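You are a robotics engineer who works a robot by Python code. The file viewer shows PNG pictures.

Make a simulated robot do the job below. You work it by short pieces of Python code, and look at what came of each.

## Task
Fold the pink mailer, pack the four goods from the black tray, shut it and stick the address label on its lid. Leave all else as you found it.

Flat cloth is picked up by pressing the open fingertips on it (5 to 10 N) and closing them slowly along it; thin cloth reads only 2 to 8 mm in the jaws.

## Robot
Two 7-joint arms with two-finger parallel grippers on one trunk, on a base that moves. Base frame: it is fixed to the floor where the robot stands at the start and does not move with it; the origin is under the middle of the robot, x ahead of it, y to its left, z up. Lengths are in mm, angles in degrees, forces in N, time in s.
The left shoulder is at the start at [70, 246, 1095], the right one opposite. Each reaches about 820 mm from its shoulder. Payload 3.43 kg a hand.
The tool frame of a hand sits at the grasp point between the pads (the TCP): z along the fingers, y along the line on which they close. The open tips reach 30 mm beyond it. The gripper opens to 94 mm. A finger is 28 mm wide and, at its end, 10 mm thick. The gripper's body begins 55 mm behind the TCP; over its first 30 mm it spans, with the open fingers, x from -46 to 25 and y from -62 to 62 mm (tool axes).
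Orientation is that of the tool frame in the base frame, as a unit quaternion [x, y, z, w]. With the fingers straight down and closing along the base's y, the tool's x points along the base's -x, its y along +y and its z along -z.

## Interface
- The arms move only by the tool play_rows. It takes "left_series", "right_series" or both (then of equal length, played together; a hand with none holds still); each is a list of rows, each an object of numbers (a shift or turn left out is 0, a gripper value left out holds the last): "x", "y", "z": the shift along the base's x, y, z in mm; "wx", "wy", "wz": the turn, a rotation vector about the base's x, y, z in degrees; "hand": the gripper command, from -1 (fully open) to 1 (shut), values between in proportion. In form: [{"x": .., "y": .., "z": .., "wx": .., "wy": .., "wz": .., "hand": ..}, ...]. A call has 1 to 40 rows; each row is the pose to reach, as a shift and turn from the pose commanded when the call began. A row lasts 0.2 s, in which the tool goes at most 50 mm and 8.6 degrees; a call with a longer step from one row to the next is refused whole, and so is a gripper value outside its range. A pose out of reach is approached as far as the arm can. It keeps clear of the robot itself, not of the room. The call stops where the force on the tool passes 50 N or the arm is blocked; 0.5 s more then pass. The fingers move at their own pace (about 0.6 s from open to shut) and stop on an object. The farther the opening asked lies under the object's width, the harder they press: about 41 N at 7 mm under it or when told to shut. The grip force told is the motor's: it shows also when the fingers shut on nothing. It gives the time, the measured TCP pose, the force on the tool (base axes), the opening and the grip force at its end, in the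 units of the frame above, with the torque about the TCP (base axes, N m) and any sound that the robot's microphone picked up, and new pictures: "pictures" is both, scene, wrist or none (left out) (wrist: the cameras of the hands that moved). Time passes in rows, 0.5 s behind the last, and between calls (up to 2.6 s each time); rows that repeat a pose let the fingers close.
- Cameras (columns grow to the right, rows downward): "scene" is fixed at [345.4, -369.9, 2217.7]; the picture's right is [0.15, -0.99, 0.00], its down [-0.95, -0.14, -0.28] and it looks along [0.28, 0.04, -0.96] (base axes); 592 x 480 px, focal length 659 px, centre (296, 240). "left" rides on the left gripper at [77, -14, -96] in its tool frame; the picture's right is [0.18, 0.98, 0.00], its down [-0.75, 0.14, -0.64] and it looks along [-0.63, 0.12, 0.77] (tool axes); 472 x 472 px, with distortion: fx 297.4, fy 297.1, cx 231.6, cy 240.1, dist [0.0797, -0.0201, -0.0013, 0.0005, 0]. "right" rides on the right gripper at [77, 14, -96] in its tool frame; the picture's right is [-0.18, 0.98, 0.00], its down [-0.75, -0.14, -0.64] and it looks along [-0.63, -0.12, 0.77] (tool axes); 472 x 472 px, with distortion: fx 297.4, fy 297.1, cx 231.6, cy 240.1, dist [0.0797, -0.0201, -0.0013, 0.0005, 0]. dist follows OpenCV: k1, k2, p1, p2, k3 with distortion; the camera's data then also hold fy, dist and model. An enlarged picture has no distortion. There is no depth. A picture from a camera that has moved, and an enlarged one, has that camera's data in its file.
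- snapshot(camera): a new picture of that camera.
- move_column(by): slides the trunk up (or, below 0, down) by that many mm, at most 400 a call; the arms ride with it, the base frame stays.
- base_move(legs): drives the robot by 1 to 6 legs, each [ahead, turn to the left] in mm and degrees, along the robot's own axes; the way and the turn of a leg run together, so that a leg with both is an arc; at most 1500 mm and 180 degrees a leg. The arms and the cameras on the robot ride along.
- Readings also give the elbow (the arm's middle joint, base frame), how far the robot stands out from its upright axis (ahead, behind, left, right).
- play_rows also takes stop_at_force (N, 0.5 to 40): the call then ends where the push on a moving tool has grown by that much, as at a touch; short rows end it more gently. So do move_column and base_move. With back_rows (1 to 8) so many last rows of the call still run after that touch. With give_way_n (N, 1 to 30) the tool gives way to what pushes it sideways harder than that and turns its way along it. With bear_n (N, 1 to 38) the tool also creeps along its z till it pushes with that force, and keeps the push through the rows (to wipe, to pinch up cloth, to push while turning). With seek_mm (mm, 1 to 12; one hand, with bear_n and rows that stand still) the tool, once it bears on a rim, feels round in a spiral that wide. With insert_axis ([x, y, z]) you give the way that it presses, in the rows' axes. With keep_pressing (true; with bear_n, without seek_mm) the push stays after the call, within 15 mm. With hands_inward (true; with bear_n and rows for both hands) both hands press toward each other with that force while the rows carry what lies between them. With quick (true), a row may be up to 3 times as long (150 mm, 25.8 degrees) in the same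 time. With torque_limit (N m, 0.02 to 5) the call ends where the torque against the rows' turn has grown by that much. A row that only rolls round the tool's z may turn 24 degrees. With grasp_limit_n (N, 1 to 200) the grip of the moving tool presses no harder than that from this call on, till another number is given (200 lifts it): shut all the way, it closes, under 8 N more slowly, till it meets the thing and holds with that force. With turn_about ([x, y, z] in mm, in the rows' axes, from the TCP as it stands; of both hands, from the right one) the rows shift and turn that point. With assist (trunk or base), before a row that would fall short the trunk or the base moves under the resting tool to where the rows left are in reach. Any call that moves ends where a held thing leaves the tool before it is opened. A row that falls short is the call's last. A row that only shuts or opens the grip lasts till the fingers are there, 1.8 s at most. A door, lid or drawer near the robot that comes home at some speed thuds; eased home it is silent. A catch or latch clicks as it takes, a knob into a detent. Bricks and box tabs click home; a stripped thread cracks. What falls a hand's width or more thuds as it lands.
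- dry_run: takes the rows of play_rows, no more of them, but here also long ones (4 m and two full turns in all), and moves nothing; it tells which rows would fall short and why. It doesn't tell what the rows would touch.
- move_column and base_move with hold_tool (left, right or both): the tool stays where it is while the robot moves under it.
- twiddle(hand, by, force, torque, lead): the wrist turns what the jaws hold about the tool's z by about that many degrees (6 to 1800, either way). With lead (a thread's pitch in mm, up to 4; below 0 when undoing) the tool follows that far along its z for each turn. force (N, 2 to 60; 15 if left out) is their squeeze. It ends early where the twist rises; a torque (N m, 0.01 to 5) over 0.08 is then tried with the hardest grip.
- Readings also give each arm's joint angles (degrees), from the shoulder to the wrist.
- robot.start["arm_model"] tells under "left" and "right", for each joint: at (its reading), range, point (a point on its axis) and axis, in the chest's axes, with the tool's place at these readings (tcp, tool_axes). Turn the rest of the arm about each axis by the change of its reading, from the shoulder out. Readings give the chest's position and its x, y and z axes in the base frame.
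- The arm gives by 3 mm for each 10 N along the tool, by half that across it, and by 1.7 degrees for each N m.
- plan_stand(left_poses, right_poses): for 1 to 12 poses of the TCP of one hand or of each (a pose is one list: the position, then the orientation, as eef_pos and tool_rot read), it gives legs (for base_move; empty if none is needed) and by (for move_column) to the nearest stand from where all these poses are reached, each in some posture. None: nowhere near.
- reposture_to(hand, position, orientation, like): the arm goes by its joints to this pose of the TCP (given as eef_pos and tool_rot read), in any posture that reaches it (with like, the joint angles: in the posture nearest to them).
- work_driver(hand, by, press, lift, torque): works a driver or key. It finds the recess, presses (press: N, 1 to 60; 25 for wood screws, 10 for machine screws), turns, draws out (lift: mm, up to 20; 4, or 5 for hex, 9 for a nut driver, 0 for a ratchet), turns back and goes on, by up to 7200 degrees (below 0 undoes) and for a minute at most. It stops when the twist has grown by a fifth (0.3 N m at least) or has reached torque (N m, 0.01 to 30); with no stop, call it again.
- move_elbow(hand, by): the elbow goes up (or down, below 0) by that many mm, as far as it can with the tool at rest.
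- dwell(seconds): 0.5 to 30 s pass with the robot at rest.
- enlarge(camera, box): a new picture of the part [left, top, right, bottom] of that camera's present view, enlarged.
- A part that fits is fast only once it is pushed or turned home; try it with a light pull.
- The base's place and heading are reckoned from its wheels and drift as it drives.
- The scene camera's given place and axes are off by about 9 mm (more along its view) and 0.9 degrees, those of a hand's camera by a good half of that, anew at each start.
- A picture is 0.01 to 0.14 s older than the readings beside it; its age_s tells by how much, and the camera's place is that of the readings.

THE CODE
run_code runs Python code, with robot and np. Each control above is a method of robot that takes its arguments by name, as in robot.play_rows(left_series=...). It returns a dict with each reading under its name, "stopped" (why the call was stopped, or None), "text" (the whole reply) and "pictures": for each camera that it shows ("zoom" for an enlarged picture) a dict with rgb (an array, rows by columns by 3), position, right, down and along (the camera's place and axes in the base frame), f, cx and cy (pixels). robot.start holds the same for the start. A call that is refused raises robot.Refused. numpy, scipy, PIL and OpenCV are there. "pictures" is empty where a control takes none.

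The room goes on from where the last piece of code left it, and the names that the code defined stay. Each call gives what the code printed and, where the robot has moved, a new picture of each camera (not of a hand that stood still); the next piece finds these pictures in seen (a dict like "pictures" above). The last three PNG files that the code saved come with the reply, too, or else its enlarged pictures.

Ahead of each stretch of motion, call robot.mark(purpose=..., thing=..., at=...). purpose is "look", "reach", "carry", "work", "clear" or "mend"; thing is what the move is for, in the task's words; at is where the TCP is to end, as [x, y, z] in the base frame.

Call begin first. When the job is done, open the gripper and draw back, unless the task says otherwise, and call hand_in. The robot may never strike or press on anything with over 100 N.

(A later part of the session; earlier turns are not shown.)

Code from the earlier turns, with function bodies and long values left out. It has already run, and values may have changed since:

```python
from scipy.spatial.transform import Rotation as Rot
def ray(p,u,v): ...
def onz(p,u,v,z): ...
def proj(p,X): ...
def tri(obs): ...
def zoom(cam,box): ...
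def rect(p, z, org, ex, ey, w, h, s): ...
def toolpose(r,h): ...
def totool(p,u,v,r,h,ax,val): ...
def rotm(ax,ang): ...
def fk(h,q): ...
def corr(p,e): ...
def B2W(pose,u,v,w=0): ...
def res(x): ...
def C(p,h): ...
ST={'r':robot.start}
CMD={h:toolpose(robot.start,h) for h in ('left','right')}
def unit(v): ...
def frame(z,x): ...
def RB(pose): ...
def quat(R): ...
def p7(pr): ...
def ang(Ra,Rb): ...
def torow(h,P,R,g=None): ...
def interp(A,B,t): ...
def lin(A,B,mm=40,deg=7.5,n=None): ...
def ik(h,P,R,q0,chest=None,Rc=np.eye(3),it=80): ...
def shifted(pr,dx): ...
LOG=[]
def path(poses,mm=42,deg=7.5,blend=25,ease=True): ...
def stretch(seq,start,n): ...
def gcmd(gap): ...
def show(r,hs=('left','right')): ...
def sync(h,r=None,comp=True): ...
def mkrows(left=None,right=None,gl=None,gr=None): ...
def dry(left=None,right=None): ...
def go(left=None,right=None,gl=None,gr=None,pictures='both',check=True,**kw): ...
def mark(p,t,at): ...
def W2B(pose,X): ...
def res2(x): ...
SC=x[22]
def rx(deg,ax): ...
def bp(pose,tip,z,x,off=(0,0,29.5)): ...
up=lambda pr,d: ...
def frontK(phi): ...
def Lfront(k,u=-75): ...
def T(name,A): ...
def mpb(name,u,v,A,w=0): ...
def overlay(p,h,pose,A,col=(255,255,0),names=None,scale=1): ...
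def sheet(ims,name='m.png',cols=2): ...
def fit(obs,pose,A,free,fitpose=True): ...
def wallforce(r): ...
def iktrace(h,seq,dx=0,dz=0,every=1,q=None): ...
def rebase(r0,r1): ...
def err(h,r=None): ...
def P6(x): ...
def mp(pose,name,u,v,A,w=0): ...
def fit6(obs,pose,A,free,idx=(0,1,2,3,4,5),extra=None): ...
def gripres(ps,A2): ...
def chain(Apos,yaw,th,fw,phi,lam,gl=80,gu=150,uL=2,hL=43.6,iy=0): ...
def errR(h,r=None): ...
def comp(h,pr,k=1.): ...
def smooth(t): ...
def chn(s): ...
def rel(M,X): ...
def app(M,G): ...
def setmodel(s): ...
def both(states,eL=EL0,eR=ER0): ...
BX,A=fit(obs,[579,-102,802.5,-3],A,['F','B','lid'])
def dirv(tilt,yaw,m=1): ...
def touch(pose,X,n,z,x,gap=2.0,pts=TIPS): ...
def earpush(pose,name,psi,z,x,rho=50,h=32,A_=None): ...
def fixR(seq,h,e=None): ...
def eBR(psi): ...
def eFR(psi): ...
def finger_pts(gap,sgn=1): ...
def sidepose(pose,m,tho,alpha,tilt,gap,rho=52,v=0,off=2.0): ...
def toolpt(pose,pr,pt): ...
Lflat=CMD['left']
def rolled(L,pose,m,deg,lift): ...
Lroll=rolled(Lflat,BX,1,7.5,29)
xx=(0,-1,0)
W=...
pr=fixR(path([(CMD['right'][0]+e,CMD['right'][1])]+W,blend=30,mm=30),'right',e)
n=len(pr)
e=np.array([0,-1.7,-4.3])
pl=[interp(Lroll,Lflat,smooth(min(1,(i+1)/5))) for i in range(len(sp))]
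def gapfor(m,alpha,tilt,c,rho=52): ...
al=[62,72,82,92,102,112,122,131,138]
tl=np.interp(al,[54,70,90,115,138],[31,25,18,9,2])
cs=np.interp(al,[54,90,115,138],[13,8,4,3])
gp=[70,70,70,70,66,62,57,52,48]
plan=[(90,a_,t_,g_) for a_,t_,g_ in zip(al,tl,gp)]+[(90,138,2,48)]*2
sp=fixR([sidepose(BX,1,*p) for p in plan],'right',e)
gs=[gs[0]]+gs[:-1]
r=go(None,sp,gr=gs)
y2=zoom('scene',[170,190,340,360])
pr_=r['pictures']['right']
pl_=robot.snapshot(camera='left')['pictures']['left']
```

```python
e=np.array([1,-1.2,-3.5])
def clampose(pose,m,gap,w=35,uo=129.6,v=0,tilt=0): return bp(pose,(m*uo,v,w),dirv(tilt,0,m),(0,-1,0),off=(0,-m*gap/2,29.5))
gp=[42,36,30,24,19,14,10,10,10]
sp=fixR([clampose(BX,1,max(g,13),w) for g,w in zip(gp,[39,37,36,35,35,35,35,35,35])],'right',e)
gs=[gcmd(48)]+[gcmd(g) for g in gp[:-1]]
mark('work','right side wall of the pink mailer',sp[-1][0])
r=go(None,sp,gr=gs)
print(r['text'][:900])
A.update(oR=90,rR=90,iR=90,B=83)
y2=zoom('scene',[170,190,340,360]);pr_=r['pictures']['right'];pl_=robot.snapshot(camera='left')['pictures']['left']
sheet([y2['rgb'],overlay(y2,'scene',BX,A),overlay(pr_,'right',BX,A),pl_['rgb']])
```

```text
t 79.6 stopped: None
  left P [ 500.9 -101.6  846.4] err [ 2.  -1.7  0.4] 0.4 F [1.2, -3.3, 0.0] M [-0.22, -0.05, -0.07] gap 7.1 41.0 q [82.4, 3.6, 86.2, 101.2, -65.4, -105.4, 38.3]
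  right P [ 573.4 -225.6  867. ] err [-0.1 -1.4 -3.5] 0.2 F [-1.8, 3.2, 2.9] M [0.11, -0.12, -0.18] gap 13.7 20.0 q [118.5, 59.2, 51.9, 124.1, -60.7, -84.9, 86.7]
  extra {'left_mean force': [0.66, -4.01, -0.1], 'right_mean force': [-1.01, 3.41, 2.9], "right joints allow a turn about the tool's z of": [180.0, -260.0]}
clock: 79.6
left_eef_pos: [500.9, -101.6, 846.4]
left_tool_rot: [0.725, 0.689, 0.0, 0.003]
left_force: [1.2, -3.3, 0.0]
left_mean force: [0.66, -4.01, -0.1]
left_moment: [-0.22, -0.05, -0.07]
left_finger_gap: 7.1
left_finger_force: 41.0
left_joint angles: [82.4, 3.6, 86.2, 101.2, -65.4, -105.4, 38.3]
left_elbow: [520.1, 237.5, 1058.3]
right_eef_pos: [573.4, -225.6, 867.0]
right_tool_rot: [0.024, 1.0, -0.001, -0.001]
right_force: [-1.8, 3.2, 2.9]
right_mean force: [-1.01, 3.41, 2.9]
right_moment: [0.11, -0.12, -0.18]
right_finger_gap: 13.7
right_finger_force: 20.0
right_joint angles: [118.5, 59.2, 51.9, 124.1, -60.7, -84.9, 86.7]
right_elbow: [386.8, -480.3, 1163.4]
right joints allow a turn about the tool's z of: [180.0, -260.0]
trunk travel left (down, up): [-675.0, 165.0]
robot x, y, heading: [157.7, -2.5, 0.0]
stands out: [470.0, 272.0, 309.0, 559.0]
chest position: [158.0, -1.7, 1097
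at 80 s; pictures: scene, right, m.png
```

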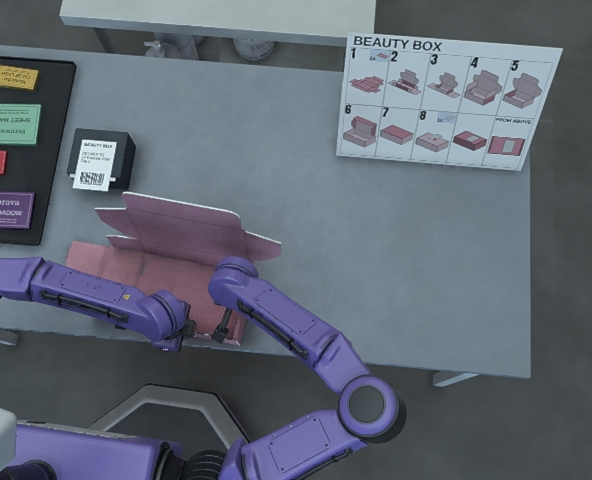

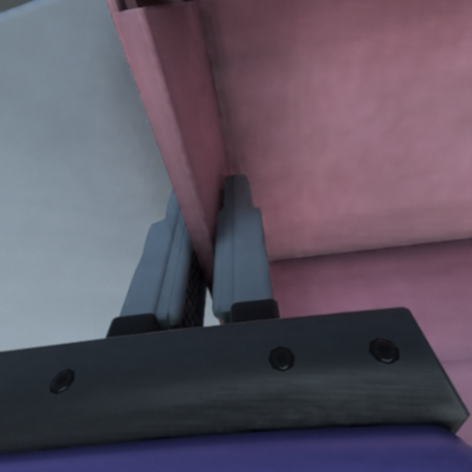

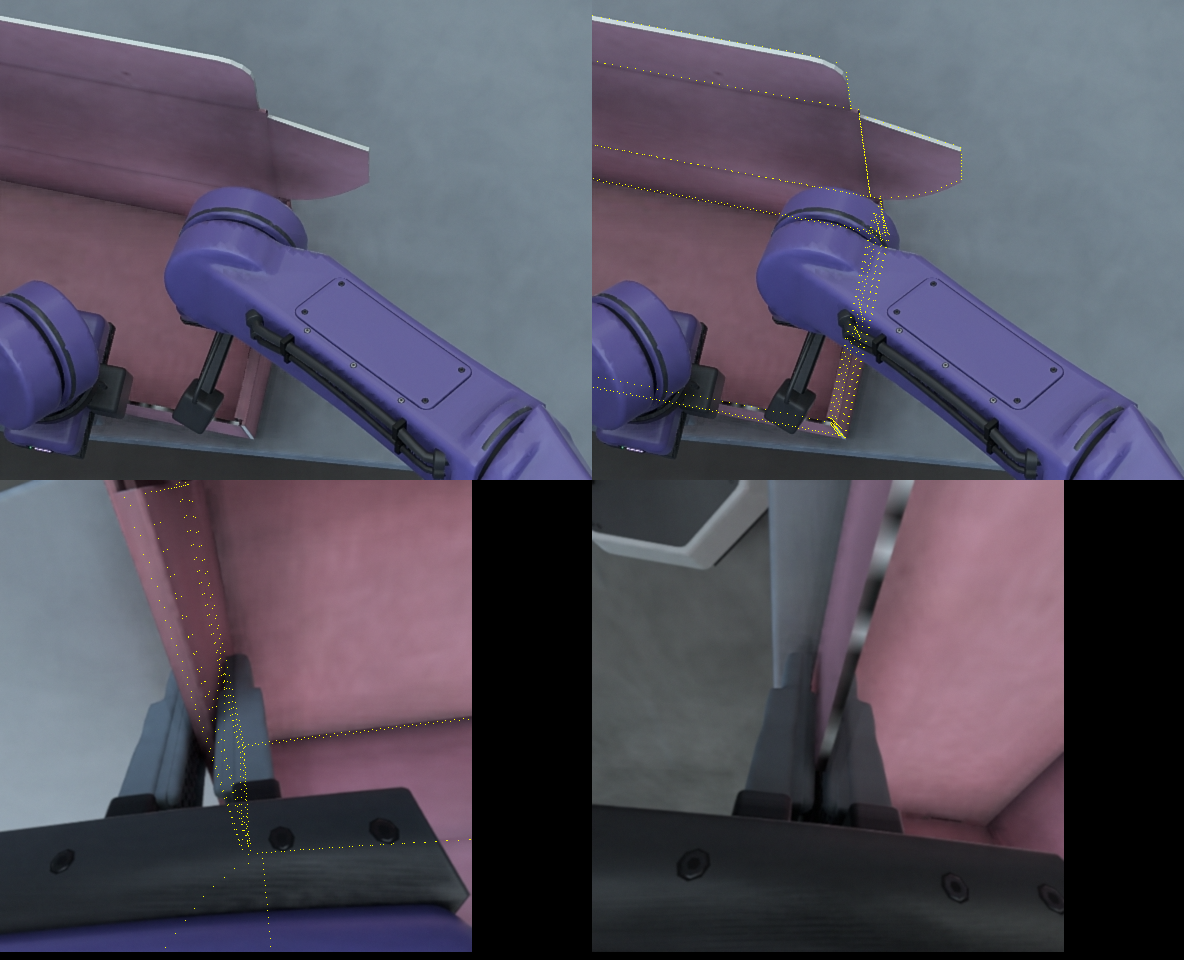

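```python
print(r['text'][880:]);print([k for k in r if 'sound' in k or 'heard' in k])
q1=zoom('left',[290,290,430,380]);q2=zoom('right',[100,0,300,200]);q3=zoom('scene',[215,300,265,350])
sheet([np.clip(q1['rgb']*1.8,0,255).astype('u1'),np.clip(q2['rgb']*1.5,0,255).astype('u1'),q3['rgb']])
```

```text
: [158.0, -1.7, 1097.3]
chest axes: [[1.0, 0.0013, 0.0002], [-0.0013, 1.0, 0.0001], [-0.0002, -0.0001, 1.0]]
[]
at 80 s; pictures: m.png
```

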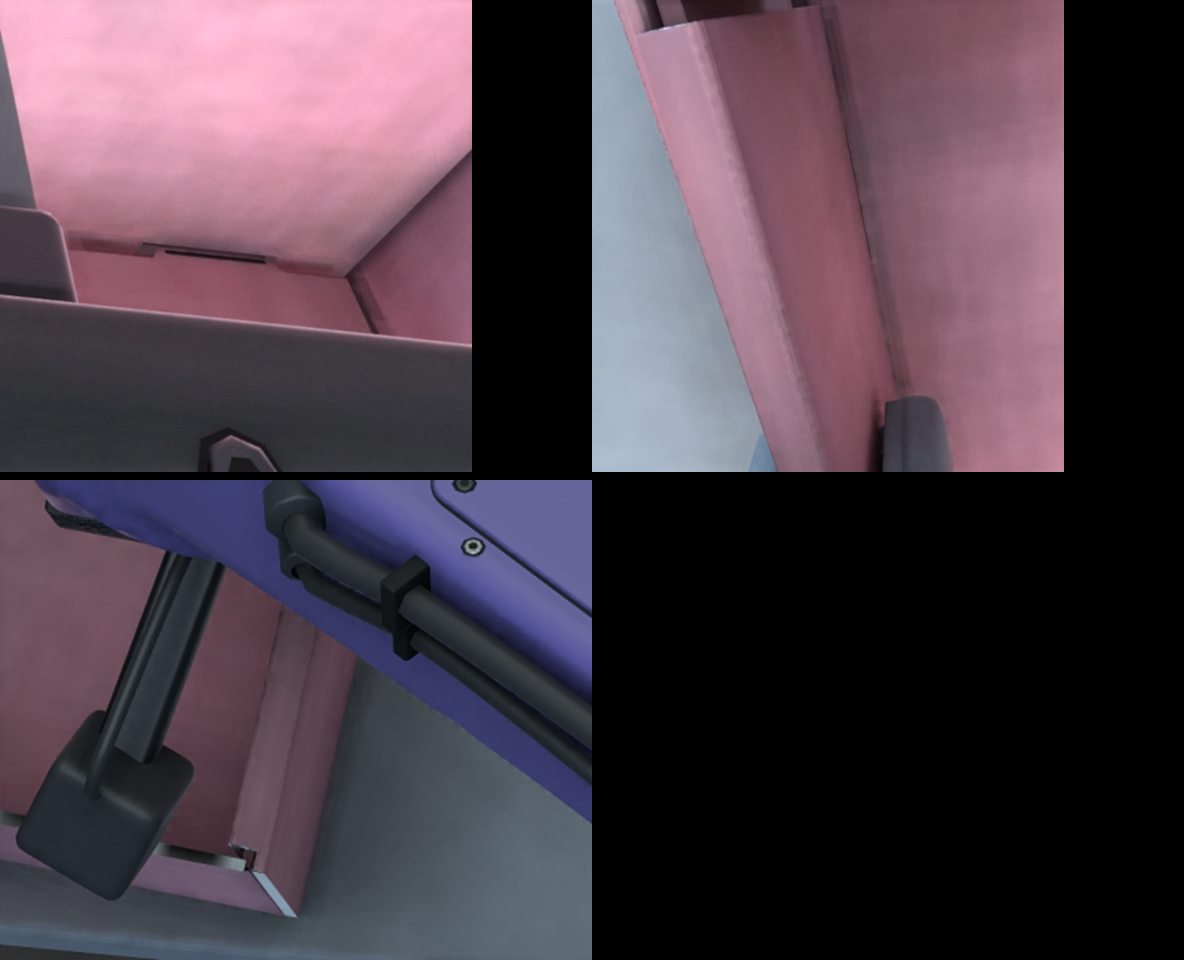

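```python
q=(CMD['right'][0]+[0,-1.5,0],CMD['right'][1])
mark('work','right side wall of the pink mailer',q[0])
r=go(None,[q]*4,gr=1,pictures='wrist')
print([l for l in r['text'].split('\n') if not l.startswith(('left','right','chest'))])
q1=zoom('left',[310,300,400,360]);q2=zoom('right',[100,0,300,200])
sheet([np.clip(q1['rgb']*1.8,0,255).astype('u1'),np.clip(q2['rgb']*1.5,0,255).astype('u1')])
```

```text
t 80.8 stopped: None
  left P [ 501.1 -101.6  846.5] err [ 2.2 -1.7  0.5] 0.5 F [2.0, -4.3, 0.9] M [-0.16, -0.06, -0.08] gap 7.1 40.7 q [82.5, 3.4, 86.1, 101.0, -65.3, -105.5, 38.2]
  right P [ 573.3 -226.   866.8] err [-0.2 -0.3 -3.7] 0.5 F [-0.8, 7.0, 2.9] M [0.02, 0.12, -0.08] gap 12.3 41.0 q [118.6, 59.2, 51.7, 124.1, -60.8, -85.0, 86.9]
  extra {'left_mean force': [1.06, -4.95, 0.72], 'right_mean force': [-0.71, 6.06, 2.82], "right joints allow a turn about the tool's z of": [180.0, -260.0]}
['clock: 80.8', 'trunk travel left (down, up): [-675.0, 165.0]', 'robot x, y, heading: [157.7, -2.5, 0.0]', 'stands out: [470.0, 272.0, 309.0, 559.0]']
at 81 s; pictures: scene, m.png
```

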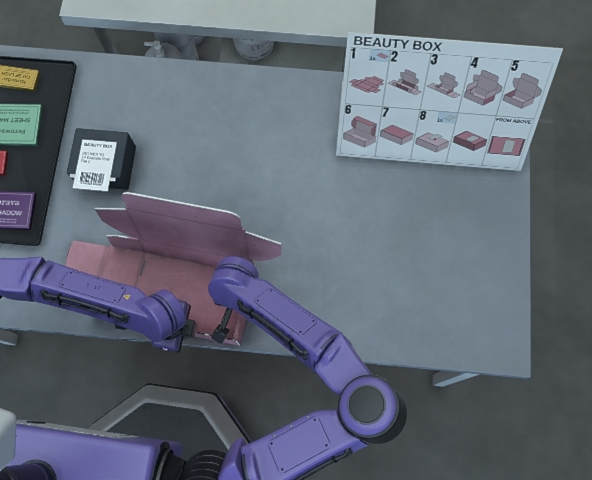

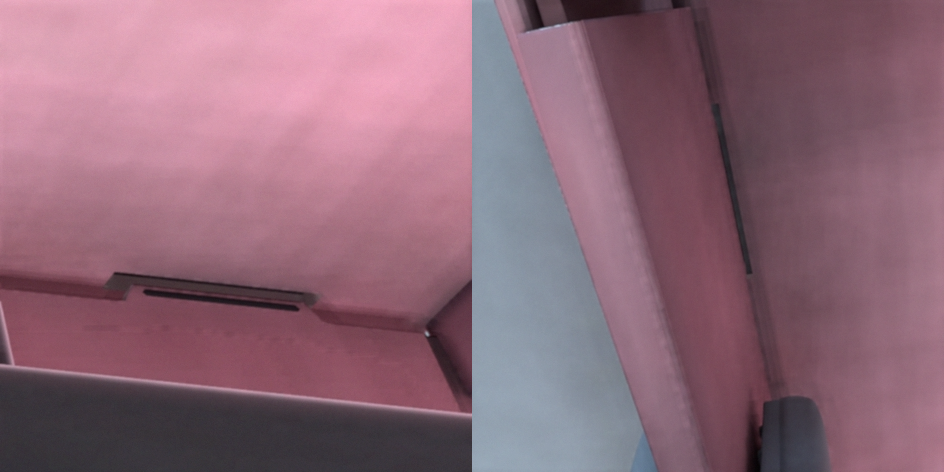

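```python
print([ (i,[l for l in x_['text'].split('\n') if 'click' in l or 'sound' in l or 'heard' in l]) for i,x_ in enumerate(LOG) if 'click' in x_['text'] or 'sound' in x_['text']])
q=(CMD['right'][0]+[0,5,0],CMD['right'][1])
mark('clear','right side wall of the pink mailer',q[0])
r=go(None,[q]*2,gr=gcmd(28),pictures='wrist')
print([l for l in r['text'].split('\n') if not l.startswith(('left','right','chest'))])
q1=zoom('left',[310,300,400,360]);q2=zoom('right',[100,0,300,200])
sheet([np.clip(q1['rgb']*1.8,0,255).astype('u1'),np.clip(q2['rgb']*1.5,0,255).astype('u1'),r['pictures']['right']['rgb']])
```

```text
[]
t 81.4 stopped: None
  left P [ 501.  -101.1  846.2] err [ 2.1 -1.2  0.2] 0.4 F [0.2, -1.3, 0.9] M [-0.27, -0.02, -0.06] gap 7.2 41.2 q [82.4, 3.6, 86.1, 101.3, -65.4, -105.4, 38.3]
  right P [ 574.5 -221.9  866.5] err [ 1.  -1.2 -4. ] 0.6 F [1.1, 0.4, -0.4] M [0.01, -0.03, -0.05] gap 28.4 0.2 q [118.4, 58.4, 51.8, 124.0, -60.9, -84.6, 86.8]
  extra {"right joints allow a turn about the tool's z of": [180.0, -270.0]}
['clock: 81.4', 'trunk travel left (down, up): [-675.0, 165.0]', 'robot x, y, heading: [157.7, -2.5, 0.0]', 'stands out: [470.0, 272.0, 309.0, 556.0]']
at 81 s; pictures: scene, right, m.png
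```

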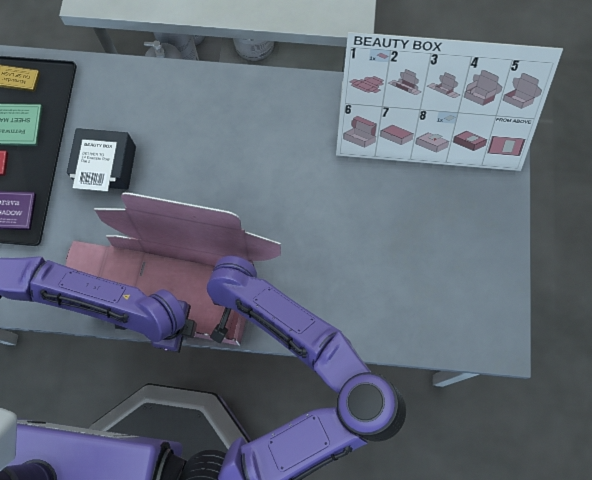

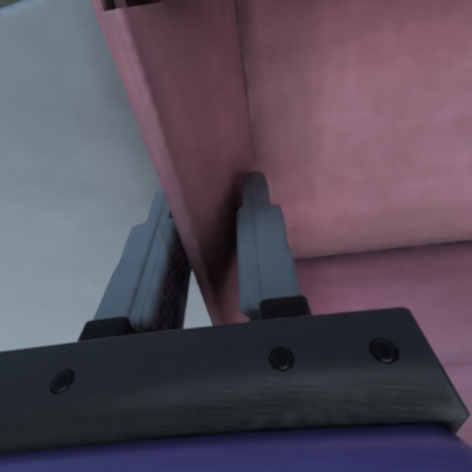

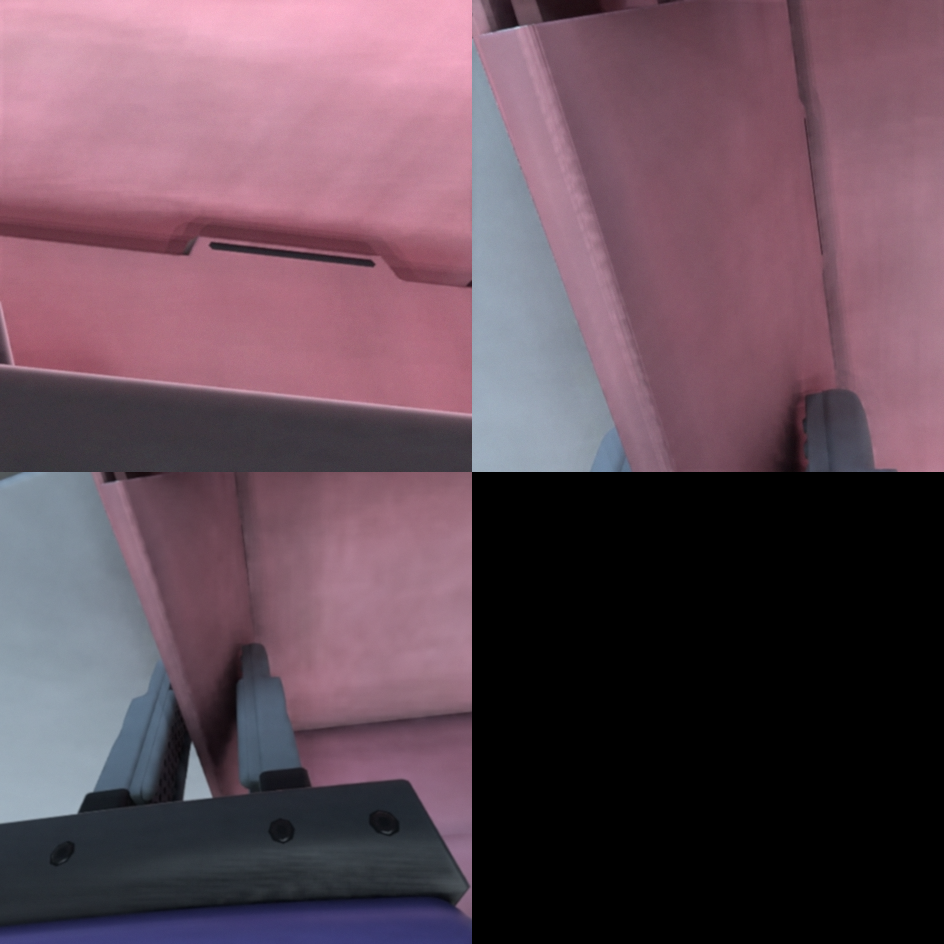

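```python
q1=zoom('right',[85,0,165,80]);q2=zoom('scene',[225,315,260,350]);q3=zoom('scene',[60,235,150,300]);q4=zoom('right',[160,230,260,330])
def br(im,g=1.5): return np.clip(im.astype(float)*g,0,255).astype('u1')
sheet([br(q1['rgb']),br(q2['rgb']),q3['rgb'],br(q4['rgb'])])
```

```text
at 81 s; pictures: m.png
```

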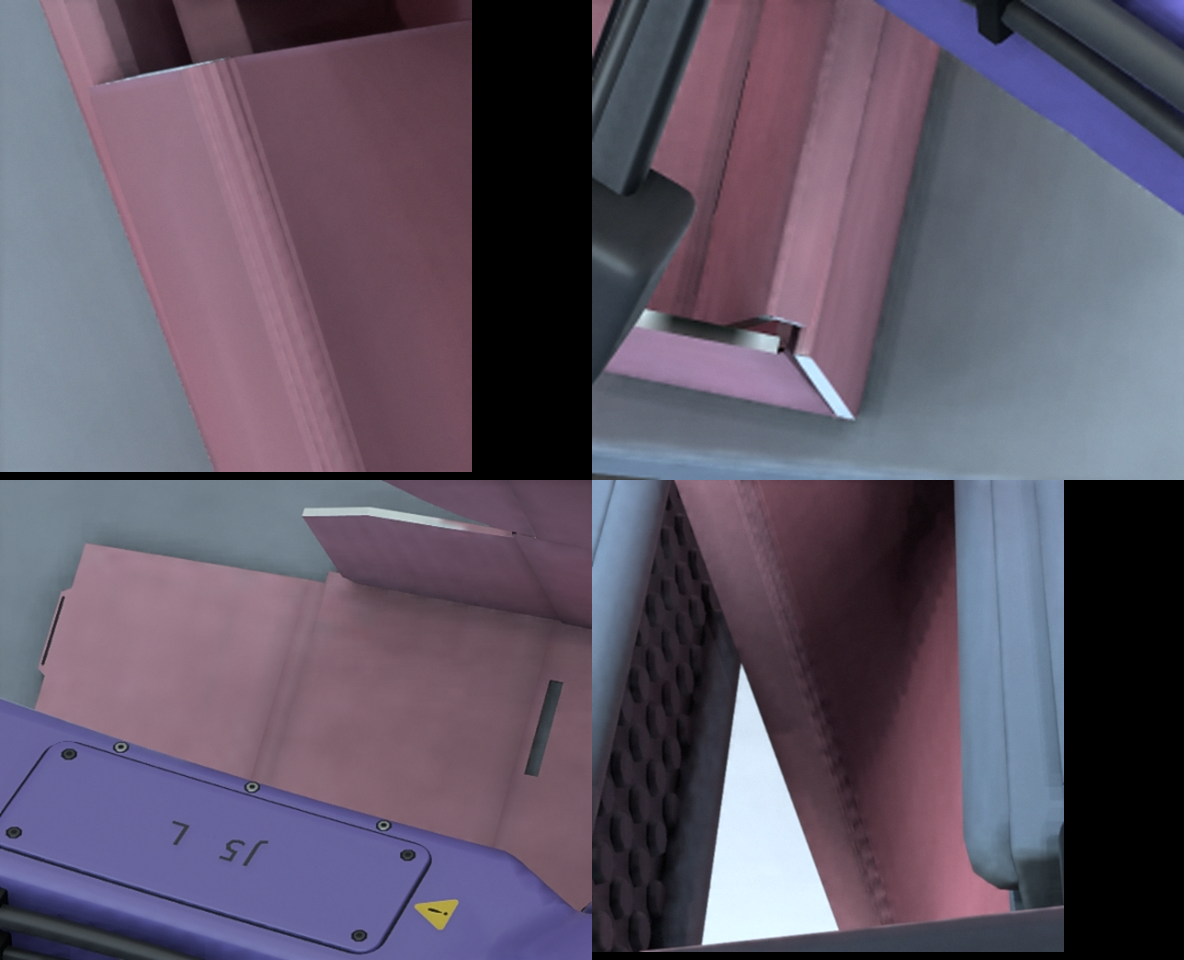

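```python
def palmpose(pose,m,w,pitch=25,v=15,u=123.3):
    t=np.radians(pitch);return bp(pose,(m*u,v,w),(0,np.sin(t),-np.cos(t)),(0,-1,0),off=(0,0,0))
e=np.array([1,-1.2,-3.8])
print('now',toolpt(BX,toolpose(ST['r'],'right'),(0,0,0)))
tg=fixR([palmpose(BX,1,47,u=122.8)],'right',e)[0]
seq=path([CMD['right'],tg],deg=6,mm=10)
dry(None,seq+fixR([palmpose(BX,1,25)],'right',e))
mark('work','right side wall of the pink mailer',tg[0])
r=go(None,seq+[tg]*3,gr=[gcmd(28),gcmd(24),gcmd(20)]+[gcmd(20)]*(len(seq)-3)+[gcmd(11.5)]*3,stop_at_force=15)
def sounds(r): print([l for l in r['text'].split('\n') if not l.startswith(('left','right','chest','clock','trunk','robot','stands'))])
sounds(r)
q1=zoom('left',[310,300,400,360]);q2=zoom('scene',[170,230,330,390])
sheet([br(q1['rgb'],1.8),q2['rgb']])
```

```text
now [119.59411139  -0.18425621  64.        ]
dry: every row is in reach
t 84.1 stopped: None
  left P [ 501.  -101.1  846.1] err [ 2.1 -1.2  0.1] 0.5 F [0.5, -0.8, 0.9] M [-0.29, 0.12, 0.0] gap 7.2 41.3 q [82.6, 3.7, 86.3, 101.3, -65.1, -105.5, 38.4]
  right P [ 589.  -226.9  848.1] err [ 0.5 -2.2 -5.2] 0.5 F [0.0, 0.9, 0.2] M [0.06, -0.02, 0.0] gap 13.2 9.7 q [116.0, 65.3, 47.8, 136.3, -101.0, -75.7, 102.5]
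  extra {'left_mean force': [0.13, -1.74, 1.87], 'right_mean force': [-0.4, 1.24, 0.48], "right joints allow a turn about the tool's z of": [70.0, -280.0]}
[]
at 84 s; pictures: scene, right, m.png
```

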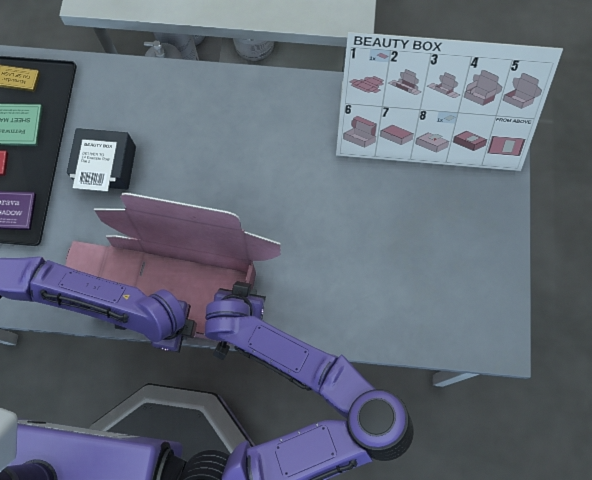

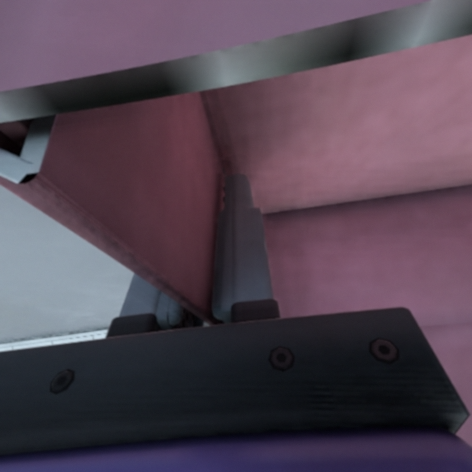

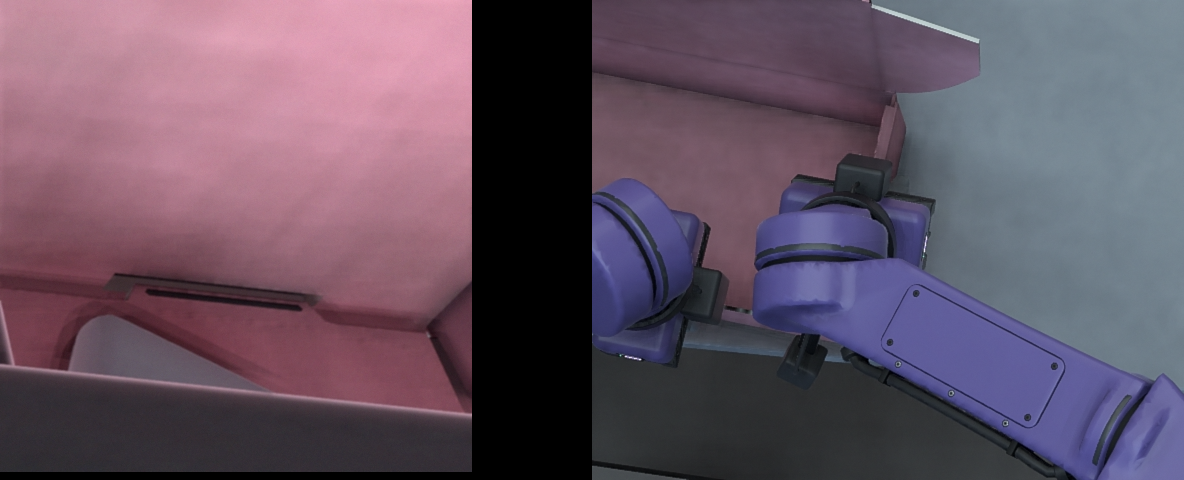

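```python
q1=zoom('right',[0,100,100,200]);q2=zoom('right',[150,60,290,200])
im=overlay(q1,'right',BX,A,names=['oR','rR','iR','F'])
sheet([br(q1['rgb'],1.6),br(q2['rgb'],1.8),im])
```

```text
at 84 s; pictures: m.png
```

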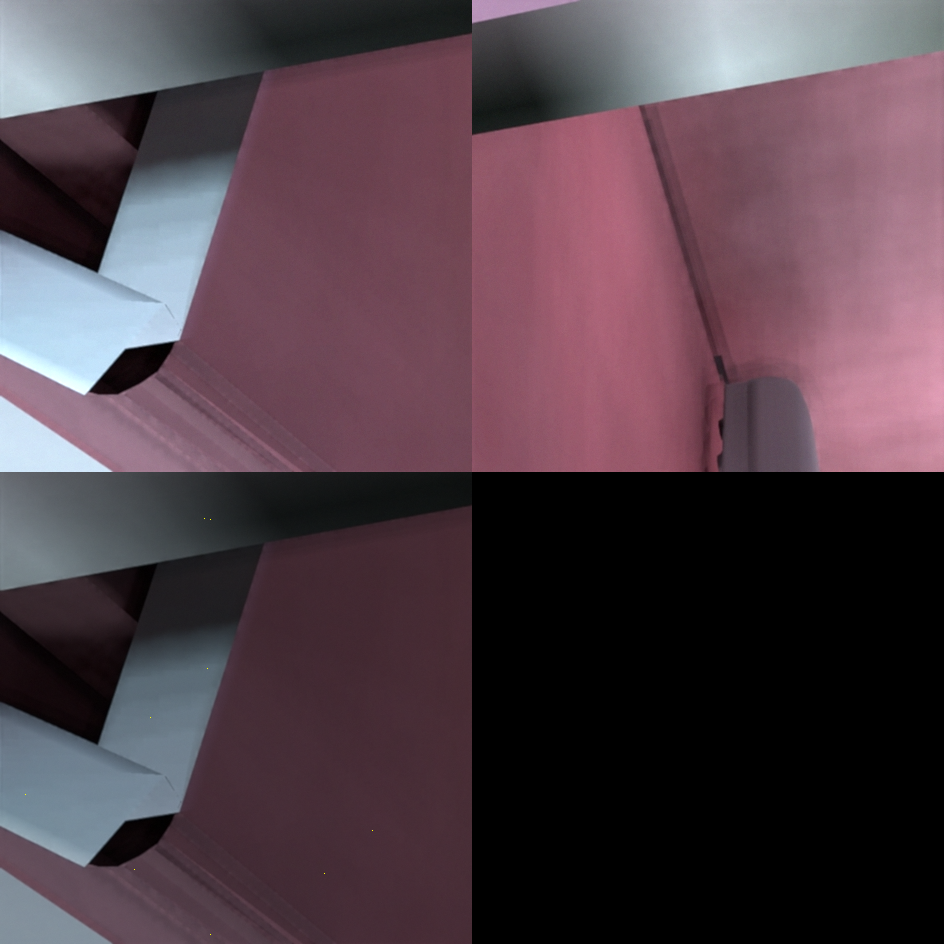

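```python
tg=up(CMD['right'],-17)
mark('work','right side wall of the pink mailer',tg[0]+[0,0,8])
r=go(None,lin(CMD['right'],tg,n=8),stop_at_force=25)
sounds(r);print(toolpt(BX,toolpose(r,'right'),(0,0,0)))
q1=zoom('left',[310,300,400,360]);q2=zoom('right',[0,60,200,260])
sheet([br(q1['rgb'],1.8),br(q2['rgb'],1.5)])
```

```text
t 86.5 stopped: stopped in row 8 (right hand): the force on the tool changed by as much as was asked; the commanded pose now lies on the row's line, as far along as the tool got
  left P [ 500.9 -100.6  847.2] err [ 2.  -0.7  1.2] 0.5 F [0.3, -0.9, 2.4] M [-0.31, 0.02, -0.03] gap 7.2 40.6 q [82.7, 3.6, 86.3, 101.1, -65.0, -105.5, 38.3]
  right P [ 588.2 -225.8  842.7] err [0.  0.3 0.3] 0.0 F [0.4, 2.0, 1.1] M [0.01, 0.2, -0.15] gap 13.2 9.0 q [115.6, 64.8, 47.2, 135.7, -101.9, -74.6, 102.7]
  extra {"right joints allow a turn about the tool's z of": [70.0, -280.0], 'stopped in row 8 (right hand)': "the force on the tool changed by as much as was asked; the commanded pose now lies on the row's line, as far along as the tool got"}
["stopped in row 8 (right hand): the force on the tool changed by as much as was asked; the commanded pose now lies on the row's line, as far along as the tool got"]
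[122.79404996  13.69595968  40.2       ]
at 86 s; pictures: scene, right, m.png
```

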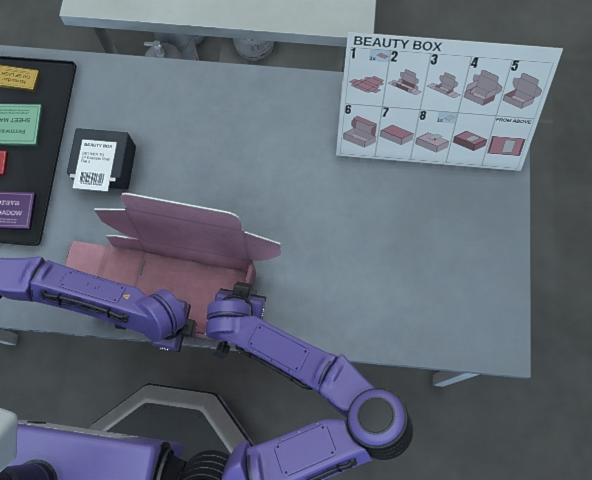

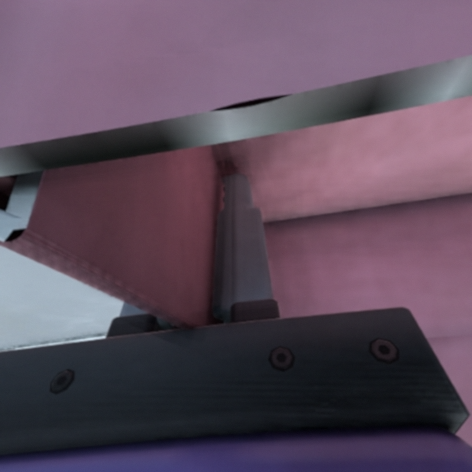

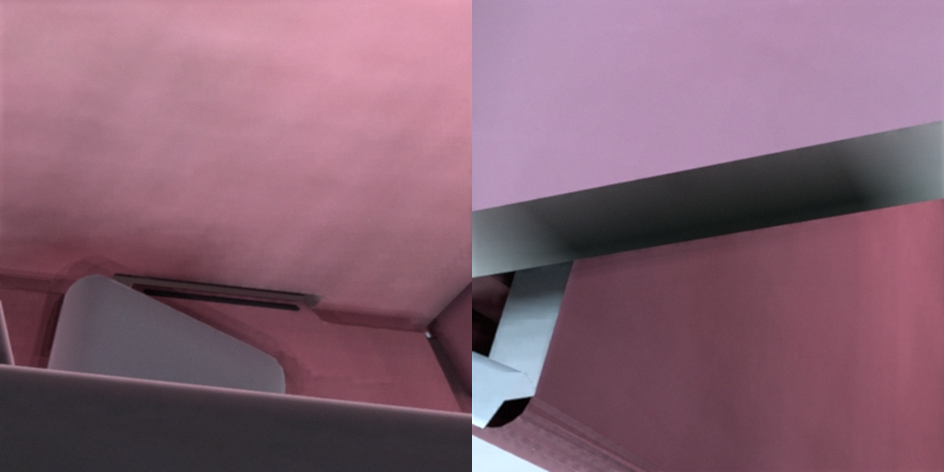

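```python
mark('work','right side wall of the pink mailer',CMD['right'][0]+[0,0,-3])
r=go(None,[CMD['right']]*7,bear_n=35,insert_axis=[0,0,-1],keep_pressing=True)
sounds(r);print(toolpt(BX,toolpose(r,'right'),(0,0,0)))
q1=zoom('left',[310,300,400,360]);q2=zoom('right',[0,120,200,320])
sheet([br(q1['rgb'],1.8),br(q2['rgb'],1.5)])
```

```text
t 88.1 stopped: None
  left P [ 500.8 -101.5  846.7] err [ 1.9 -1.6  0.7] 0.9 F [1.5, -6.1, 3.2] M [0.45, -0.17, 0.04] gap 7.2 41.0 q [82.5, 3.6, 86.2, 101.1, -65.5, -105.3, 38.2]
  right P [ 589.3 -225.7  840.2] err [-1.6 -0.2  9.4] 0.0 F [1.9, -2.0, 34.5] M [0.05, 0.98, -0.2] gap 13.8 11.6 q [115.3, 64.0, 46.9, 134.9, -101.6, -74.2, 102.5]
  extra {'left_mean force': [2.55, -2.93, 1.37], 'right_mean force': [0.68, -2.93, 26.03], 'right_still pressing with': 35, "right joints allow a turn about the tool's z of": [70.0, -350.0]}
[]
[122.63837267  14.78946989  37.7       ]
at 88 s; pictures: scene, m.png
```

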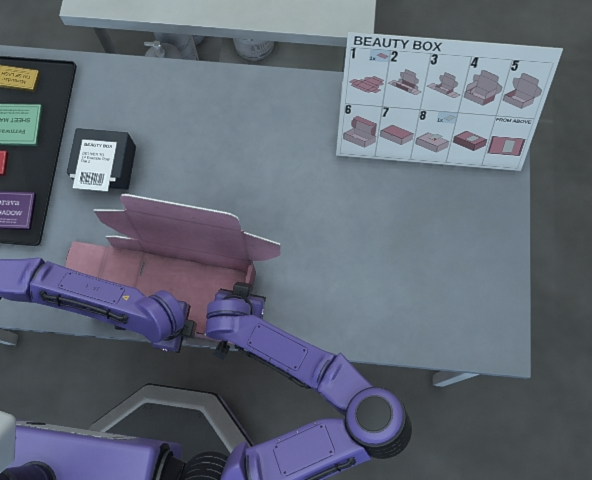

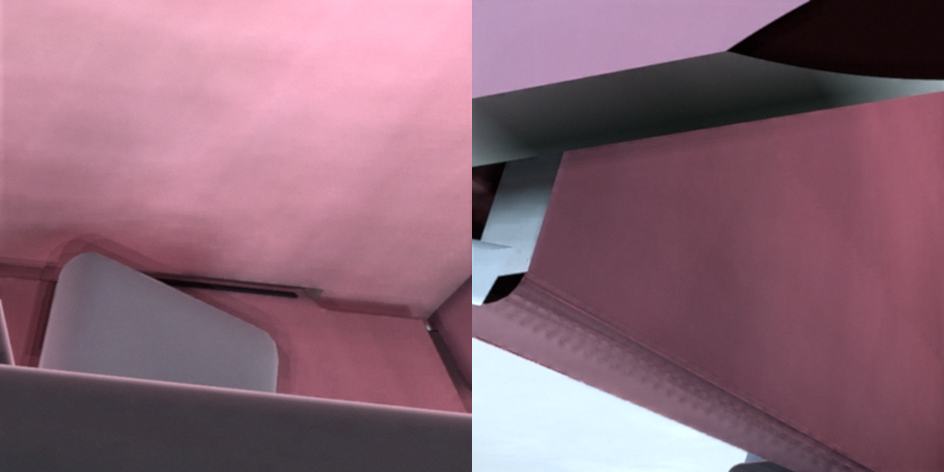

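```python
r=go(None,[CMD['right']]*6,gr=gcmd(19),bear_n=38,insert_axis=[0,0,-1],keep_pressing=True)
sounds(r);print(toolpt(BX,toolpose(r,'right'),(0,0,0)))
q1=zoom('left',[310,300,400,360]);q2=zoom('right',[0,120,280,400])
sheet([br(q1['rgb'],1.8),br(q2['rgb'],1.5)])
```

```text
t 89.7 stopped: None
  left P [ 500.6 -101.5  846.7] err [ 1.7 -1.6  0.7] 0.8 F [3.0, -5.4, 0.0] M [0.06, -0.16, 0.04] gap 7.2 40.5 q [82.4, 3.7, 86.3, 101.2, -65.6, -105.2, 38.2]
  right P [ 587.3 -224.   836.8] err [-1.9 -0.5 10.5] 0.0 F [0.8, -4.2, 38.0] M [0.28, 1.65, 0.13] gap 18.6 0.1 q [115.1, 63.6, 46.8, 134.3, -100.5, -73.4, 101.2]
  extra {'left_mean force': [2.25, -3.51, 0.85], 'right_mean force': [1.04, -3.48, 33.88], 'right_still pressing with': 38, "right joints allow a turn about the tool's z of": [70.0, -350.0], 'heard': 'click, click'}
['heard: click, click']
[121.0420274   12.70579961  34.3       ]
at 90 s; pictures: scene, right, m.png
```

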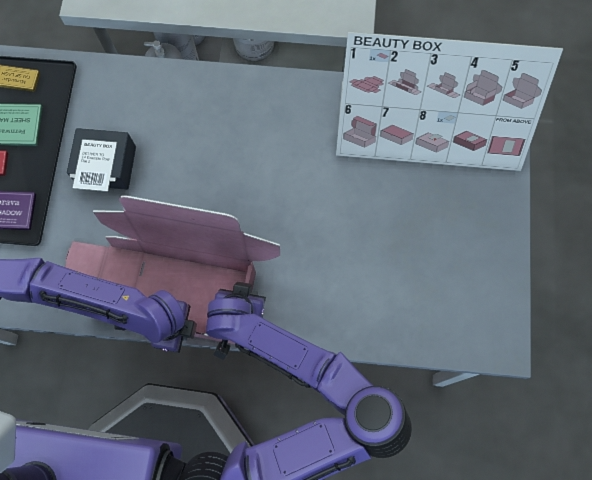

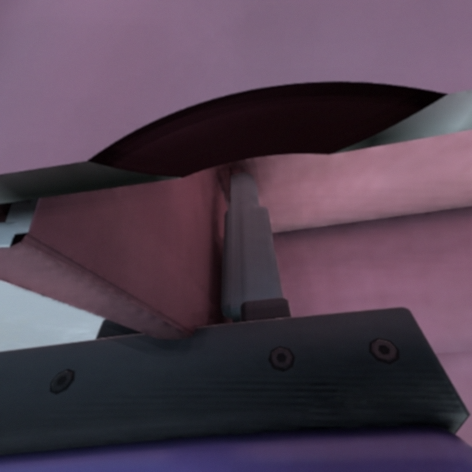

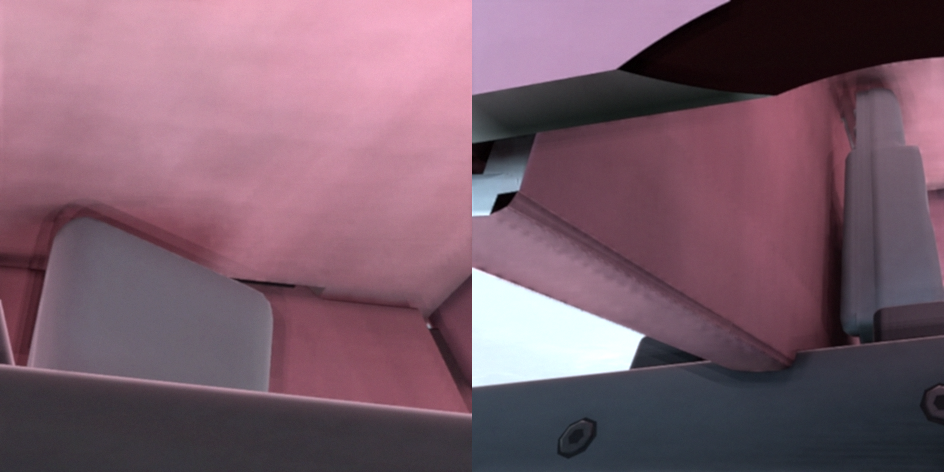

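```python
e=np.array([1,-1.2,-3.8])
P,R=toolpose(r,'right')
tg=fixR([palmpose(BX,1,52,pitch=0,v=0,u=122.6)],'right',e)[0]
q0=(P-e+[0,0,6],R)
seq=[interp(CMD['right'],q0,.6),q0]+path([q0,tg],deg=7,mm=10)
mark('clear','right side wall of the pink mailer',tg[0])
r=go(None,seq,gr=gcmd(30));sounds(r);print(toolpt(BX,toolpose(r,'right'),(0,0,0)))
q1=zoom('left',[310,300,400,360]);y2=zoom('scene',[170,190,340,360]);y1=zoom('scene',[60,170,260,370])
A.update(B=87)
sheet([br(q1['rgb'],1.8),overlay(r['pictures']['right'],'right',BX,A),overlay(y1,'scene',BX,A),overlay(y2,'scene',BX,A)])
```

```text
t 91.7 stopped: None
  left P [ 501.4 -100.9  846. ] err [ 2.5 -1.  -0. ] 0.7 F [-1.0, 0.8, 2.2] M [-0.38, -0.02, -0.02] gap 7.1 40.9 q [82.5, 3.7, 86.4, 101.2, -65.3, -105.3, 38.1]
  right P [ 573.9 -226.3  855.2] err [ 0.4 -2.6 -3.1] 2.0 F [0.5, -0.1, -0.7] M [0.03, 0.0, 0.0] gap 29.5 0.1 q [120.2, 58.1, 48.2, 125.0, -64.7, -81.0, 87.3]
  extra {"right joints allow a turn about the tool's z of": [180.0, -260.0]}
[]
[124.01888503  -0.56025928  52.7       ]
at 92 s; pictures: scene, right, m.png
```

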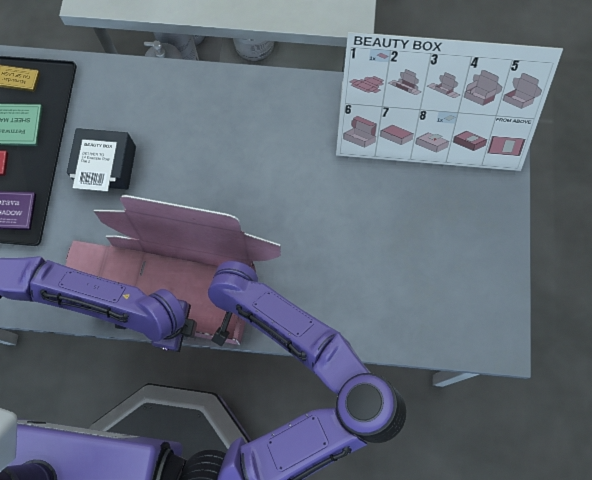

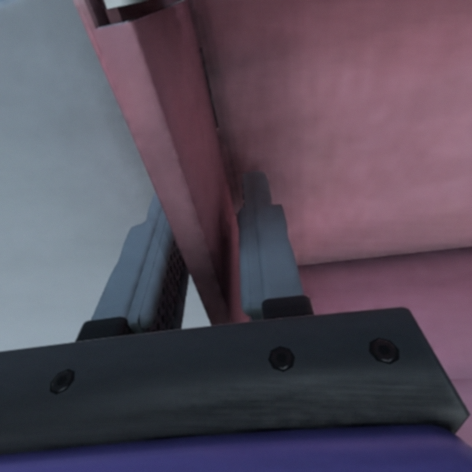

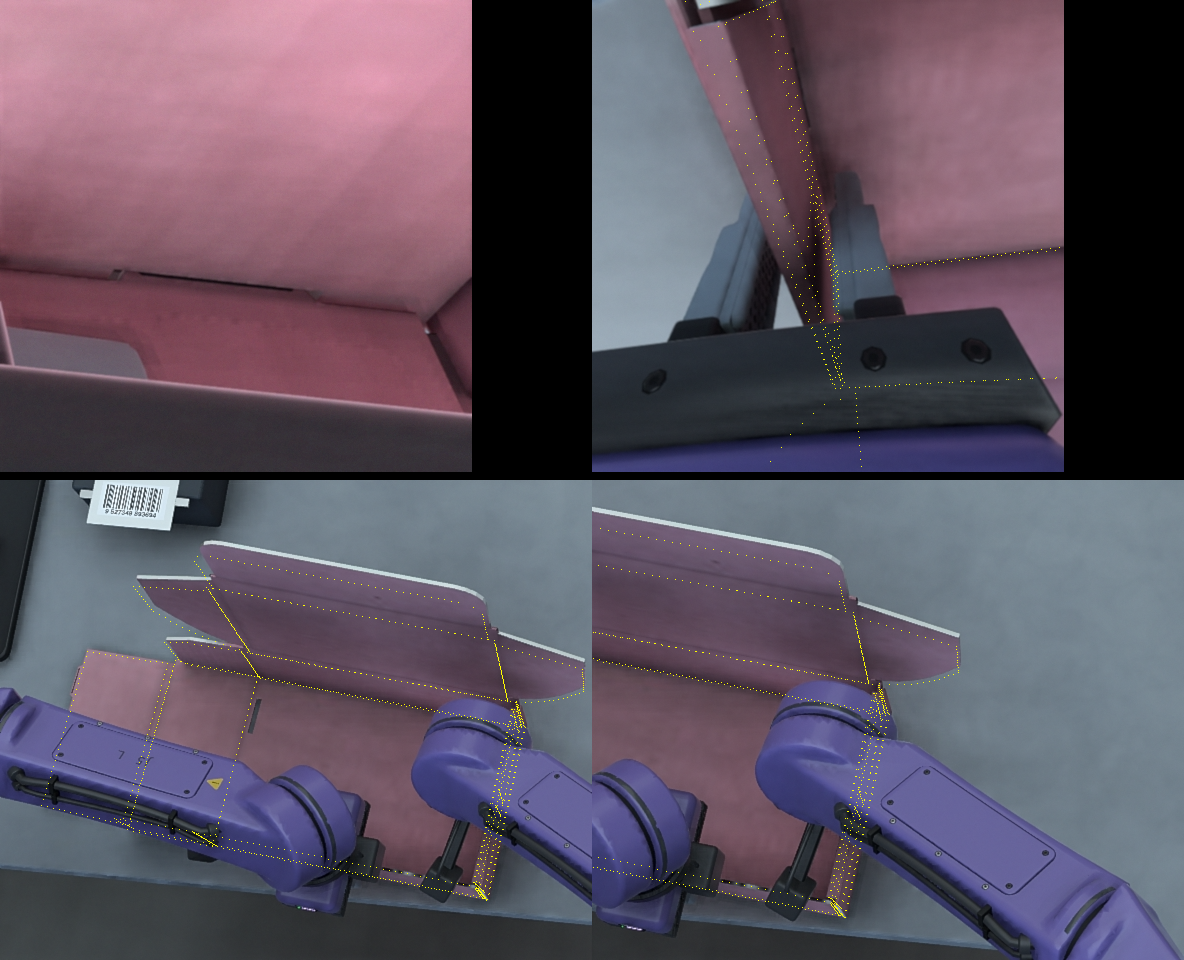

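```python
A.update(B=85,F=88)
print(np.degrees(Rot.from_matrix(errR('right')).as_rotvec()).round(2))
Rh=comp('right',palmpose(BX,1,50,pitch=0,v=0,u=123.2),k=.9)
def eBL(psi):
    yw=np.interp(psi,[0,60,135],[-5,0,25]);z=dirv(45,yw,-1);A2=dict(A,B=np.interp(psi,[0,40,100,135],[85,89,88,86]))
    return earpush(BX,'eBL',psi,z,(np.sin(np.radians(yw)),-1,0),A_=A2)
def eFL(psi):
    yw=np.interp(psi,[0,135],[15,-5]);z=dirv(40,yw,-1);A2=dict(A,F=np.interp(psi,[0,40,100,135],[85,89,88,86]))
    return earpush(BX,'eFL',psi,z,(np.sin(np.radians(yw)),-1,0),A_=A2)
E0=eBL(-12)
Lup=up(CMD['left'],80)
W1=bp(BX,(-150,-20,120),dirv(25,0,-1),(-.6,-1,0));W2=bp(BX,(-222,70,75),dirv(42,-3,-1),(0,-1,0));W3=bp(BX,(-214,113,55),dirv(45,-5,-1),(0,-1,0))
pl=path([CMD['left'],Lup,W1,W2,W3,E0],blend=40,deg=8)
print(len(pl),[toolpt(BX,p,(0,0,29.5)).round(0) for p in pl])
dry(pl+[eBL(p) for p in range(0,136,15)],None);dry([eBL(135)]+[eFL(p) for p in range(-12,136,15)],None)
mark('reach','right side wall of the pink mailer',Rh[0])
r=go(None,[Rh]*3,gr=[gcmd(22),gcmd(9),gcmd(9)],pictures='none')
mark('reach','left back ear of the pink mailer',E0[0])
r=go([CMD['left']]+pl,None,gl=[gcmd(30)]*5+[.96]);sounds(r)
y1=zoom('scene',[60,170,260,370]);sheet([overlay(y1,'scene',BX,A),overlay(r['pictures']['left'],'left',BX,A)])
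```

```text
[-0.85 -1.81 -0.19]
17 [array([  2., -82.,  37.]), array([ -1., -81.,  77.]), array([-19., -74.,  97.]), array([-37., -68., 100.]), array([-54., -61., 103.]), array([-72., -53., 106.]), array([-90., -46., 109.]), array([-108.,  -39.,  112.]), array([-126.,  -31.,  116.]), array([-144.,  -20.,  116.]), array([-162.,   -5.,  111.]), array([-179.,   16.,  102.]), array([-196.,   37.,   91.]), array([-212.,   63.,   79.]), array([-213.,   97.,   60.]), array([-183.,  110.,   38.]), array([-167.,  108.,   29.])]
dry: every row is in reach
dry: left hand would fall short: row 2 (row 2: joint 4 at its end (1 is at the shoulder); short by 6.0 mm and 0.0 degrees; another posture of the arm reaches the last pose; with assist the robot looks for a place from which the rows are in reach)
t 92.6 stopped: None
  left P [ 501.3 -101.1  846. ] err [ 2.4 -1.2 -0. ] 0.6 F [1.9, 0.8, 1.6] M [-0.37, -0.01, 0.0] gap 7.1 41.5 q [82.5, 3.7, 86.4, 101.1, -65.3, -105.3, 38.1]
  right P [ 573.9 -224.4  855.3] err [-0.3 -1.2  0. ] 2.6 F [-2.0, -1.3, 6.4] M [-0.12, -0.25, -0.04] gap 13.6 25.5 q [119.8, 58.3, 48.3, 124.2, -63.3, -80.7, 85.7]
  extra {'left_mean force': [1.45, -0.17, 1.75], 'right_mean force': [-2.69, -1.46, 7.08], "right joints allow a turn about the tool's z of": [180.0, -260.0]}
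t 97.6 stopped: None
  left P [703.3  80.5 852.1] err [ 3.2  0.6 -0.7] 0.4 F [0.0, -1.0, 0.1] M [0.0, 0.03, 0.05] gap 1.7 0.0 q [69.7, 40.7, 100.9, 83.6, -43.5, -74.7, 43.7]
  right P [ 574.3 -224.1  855.2] err [ 0.1 -0.9 -0.1] 2.7 F [-0.4, -0.9, 9.0] M [0.0, 0.3, 0.04] gap 13.6 26.4 q [118.2, 59.0, 50.0, 124.2, -64.0, -81.5, 86.2]
  extra {"left joints allow a turn about the tool's z of": [230.0, -190.0]}
[]
at 98 s; pictures: scene, right, left, m.png
```

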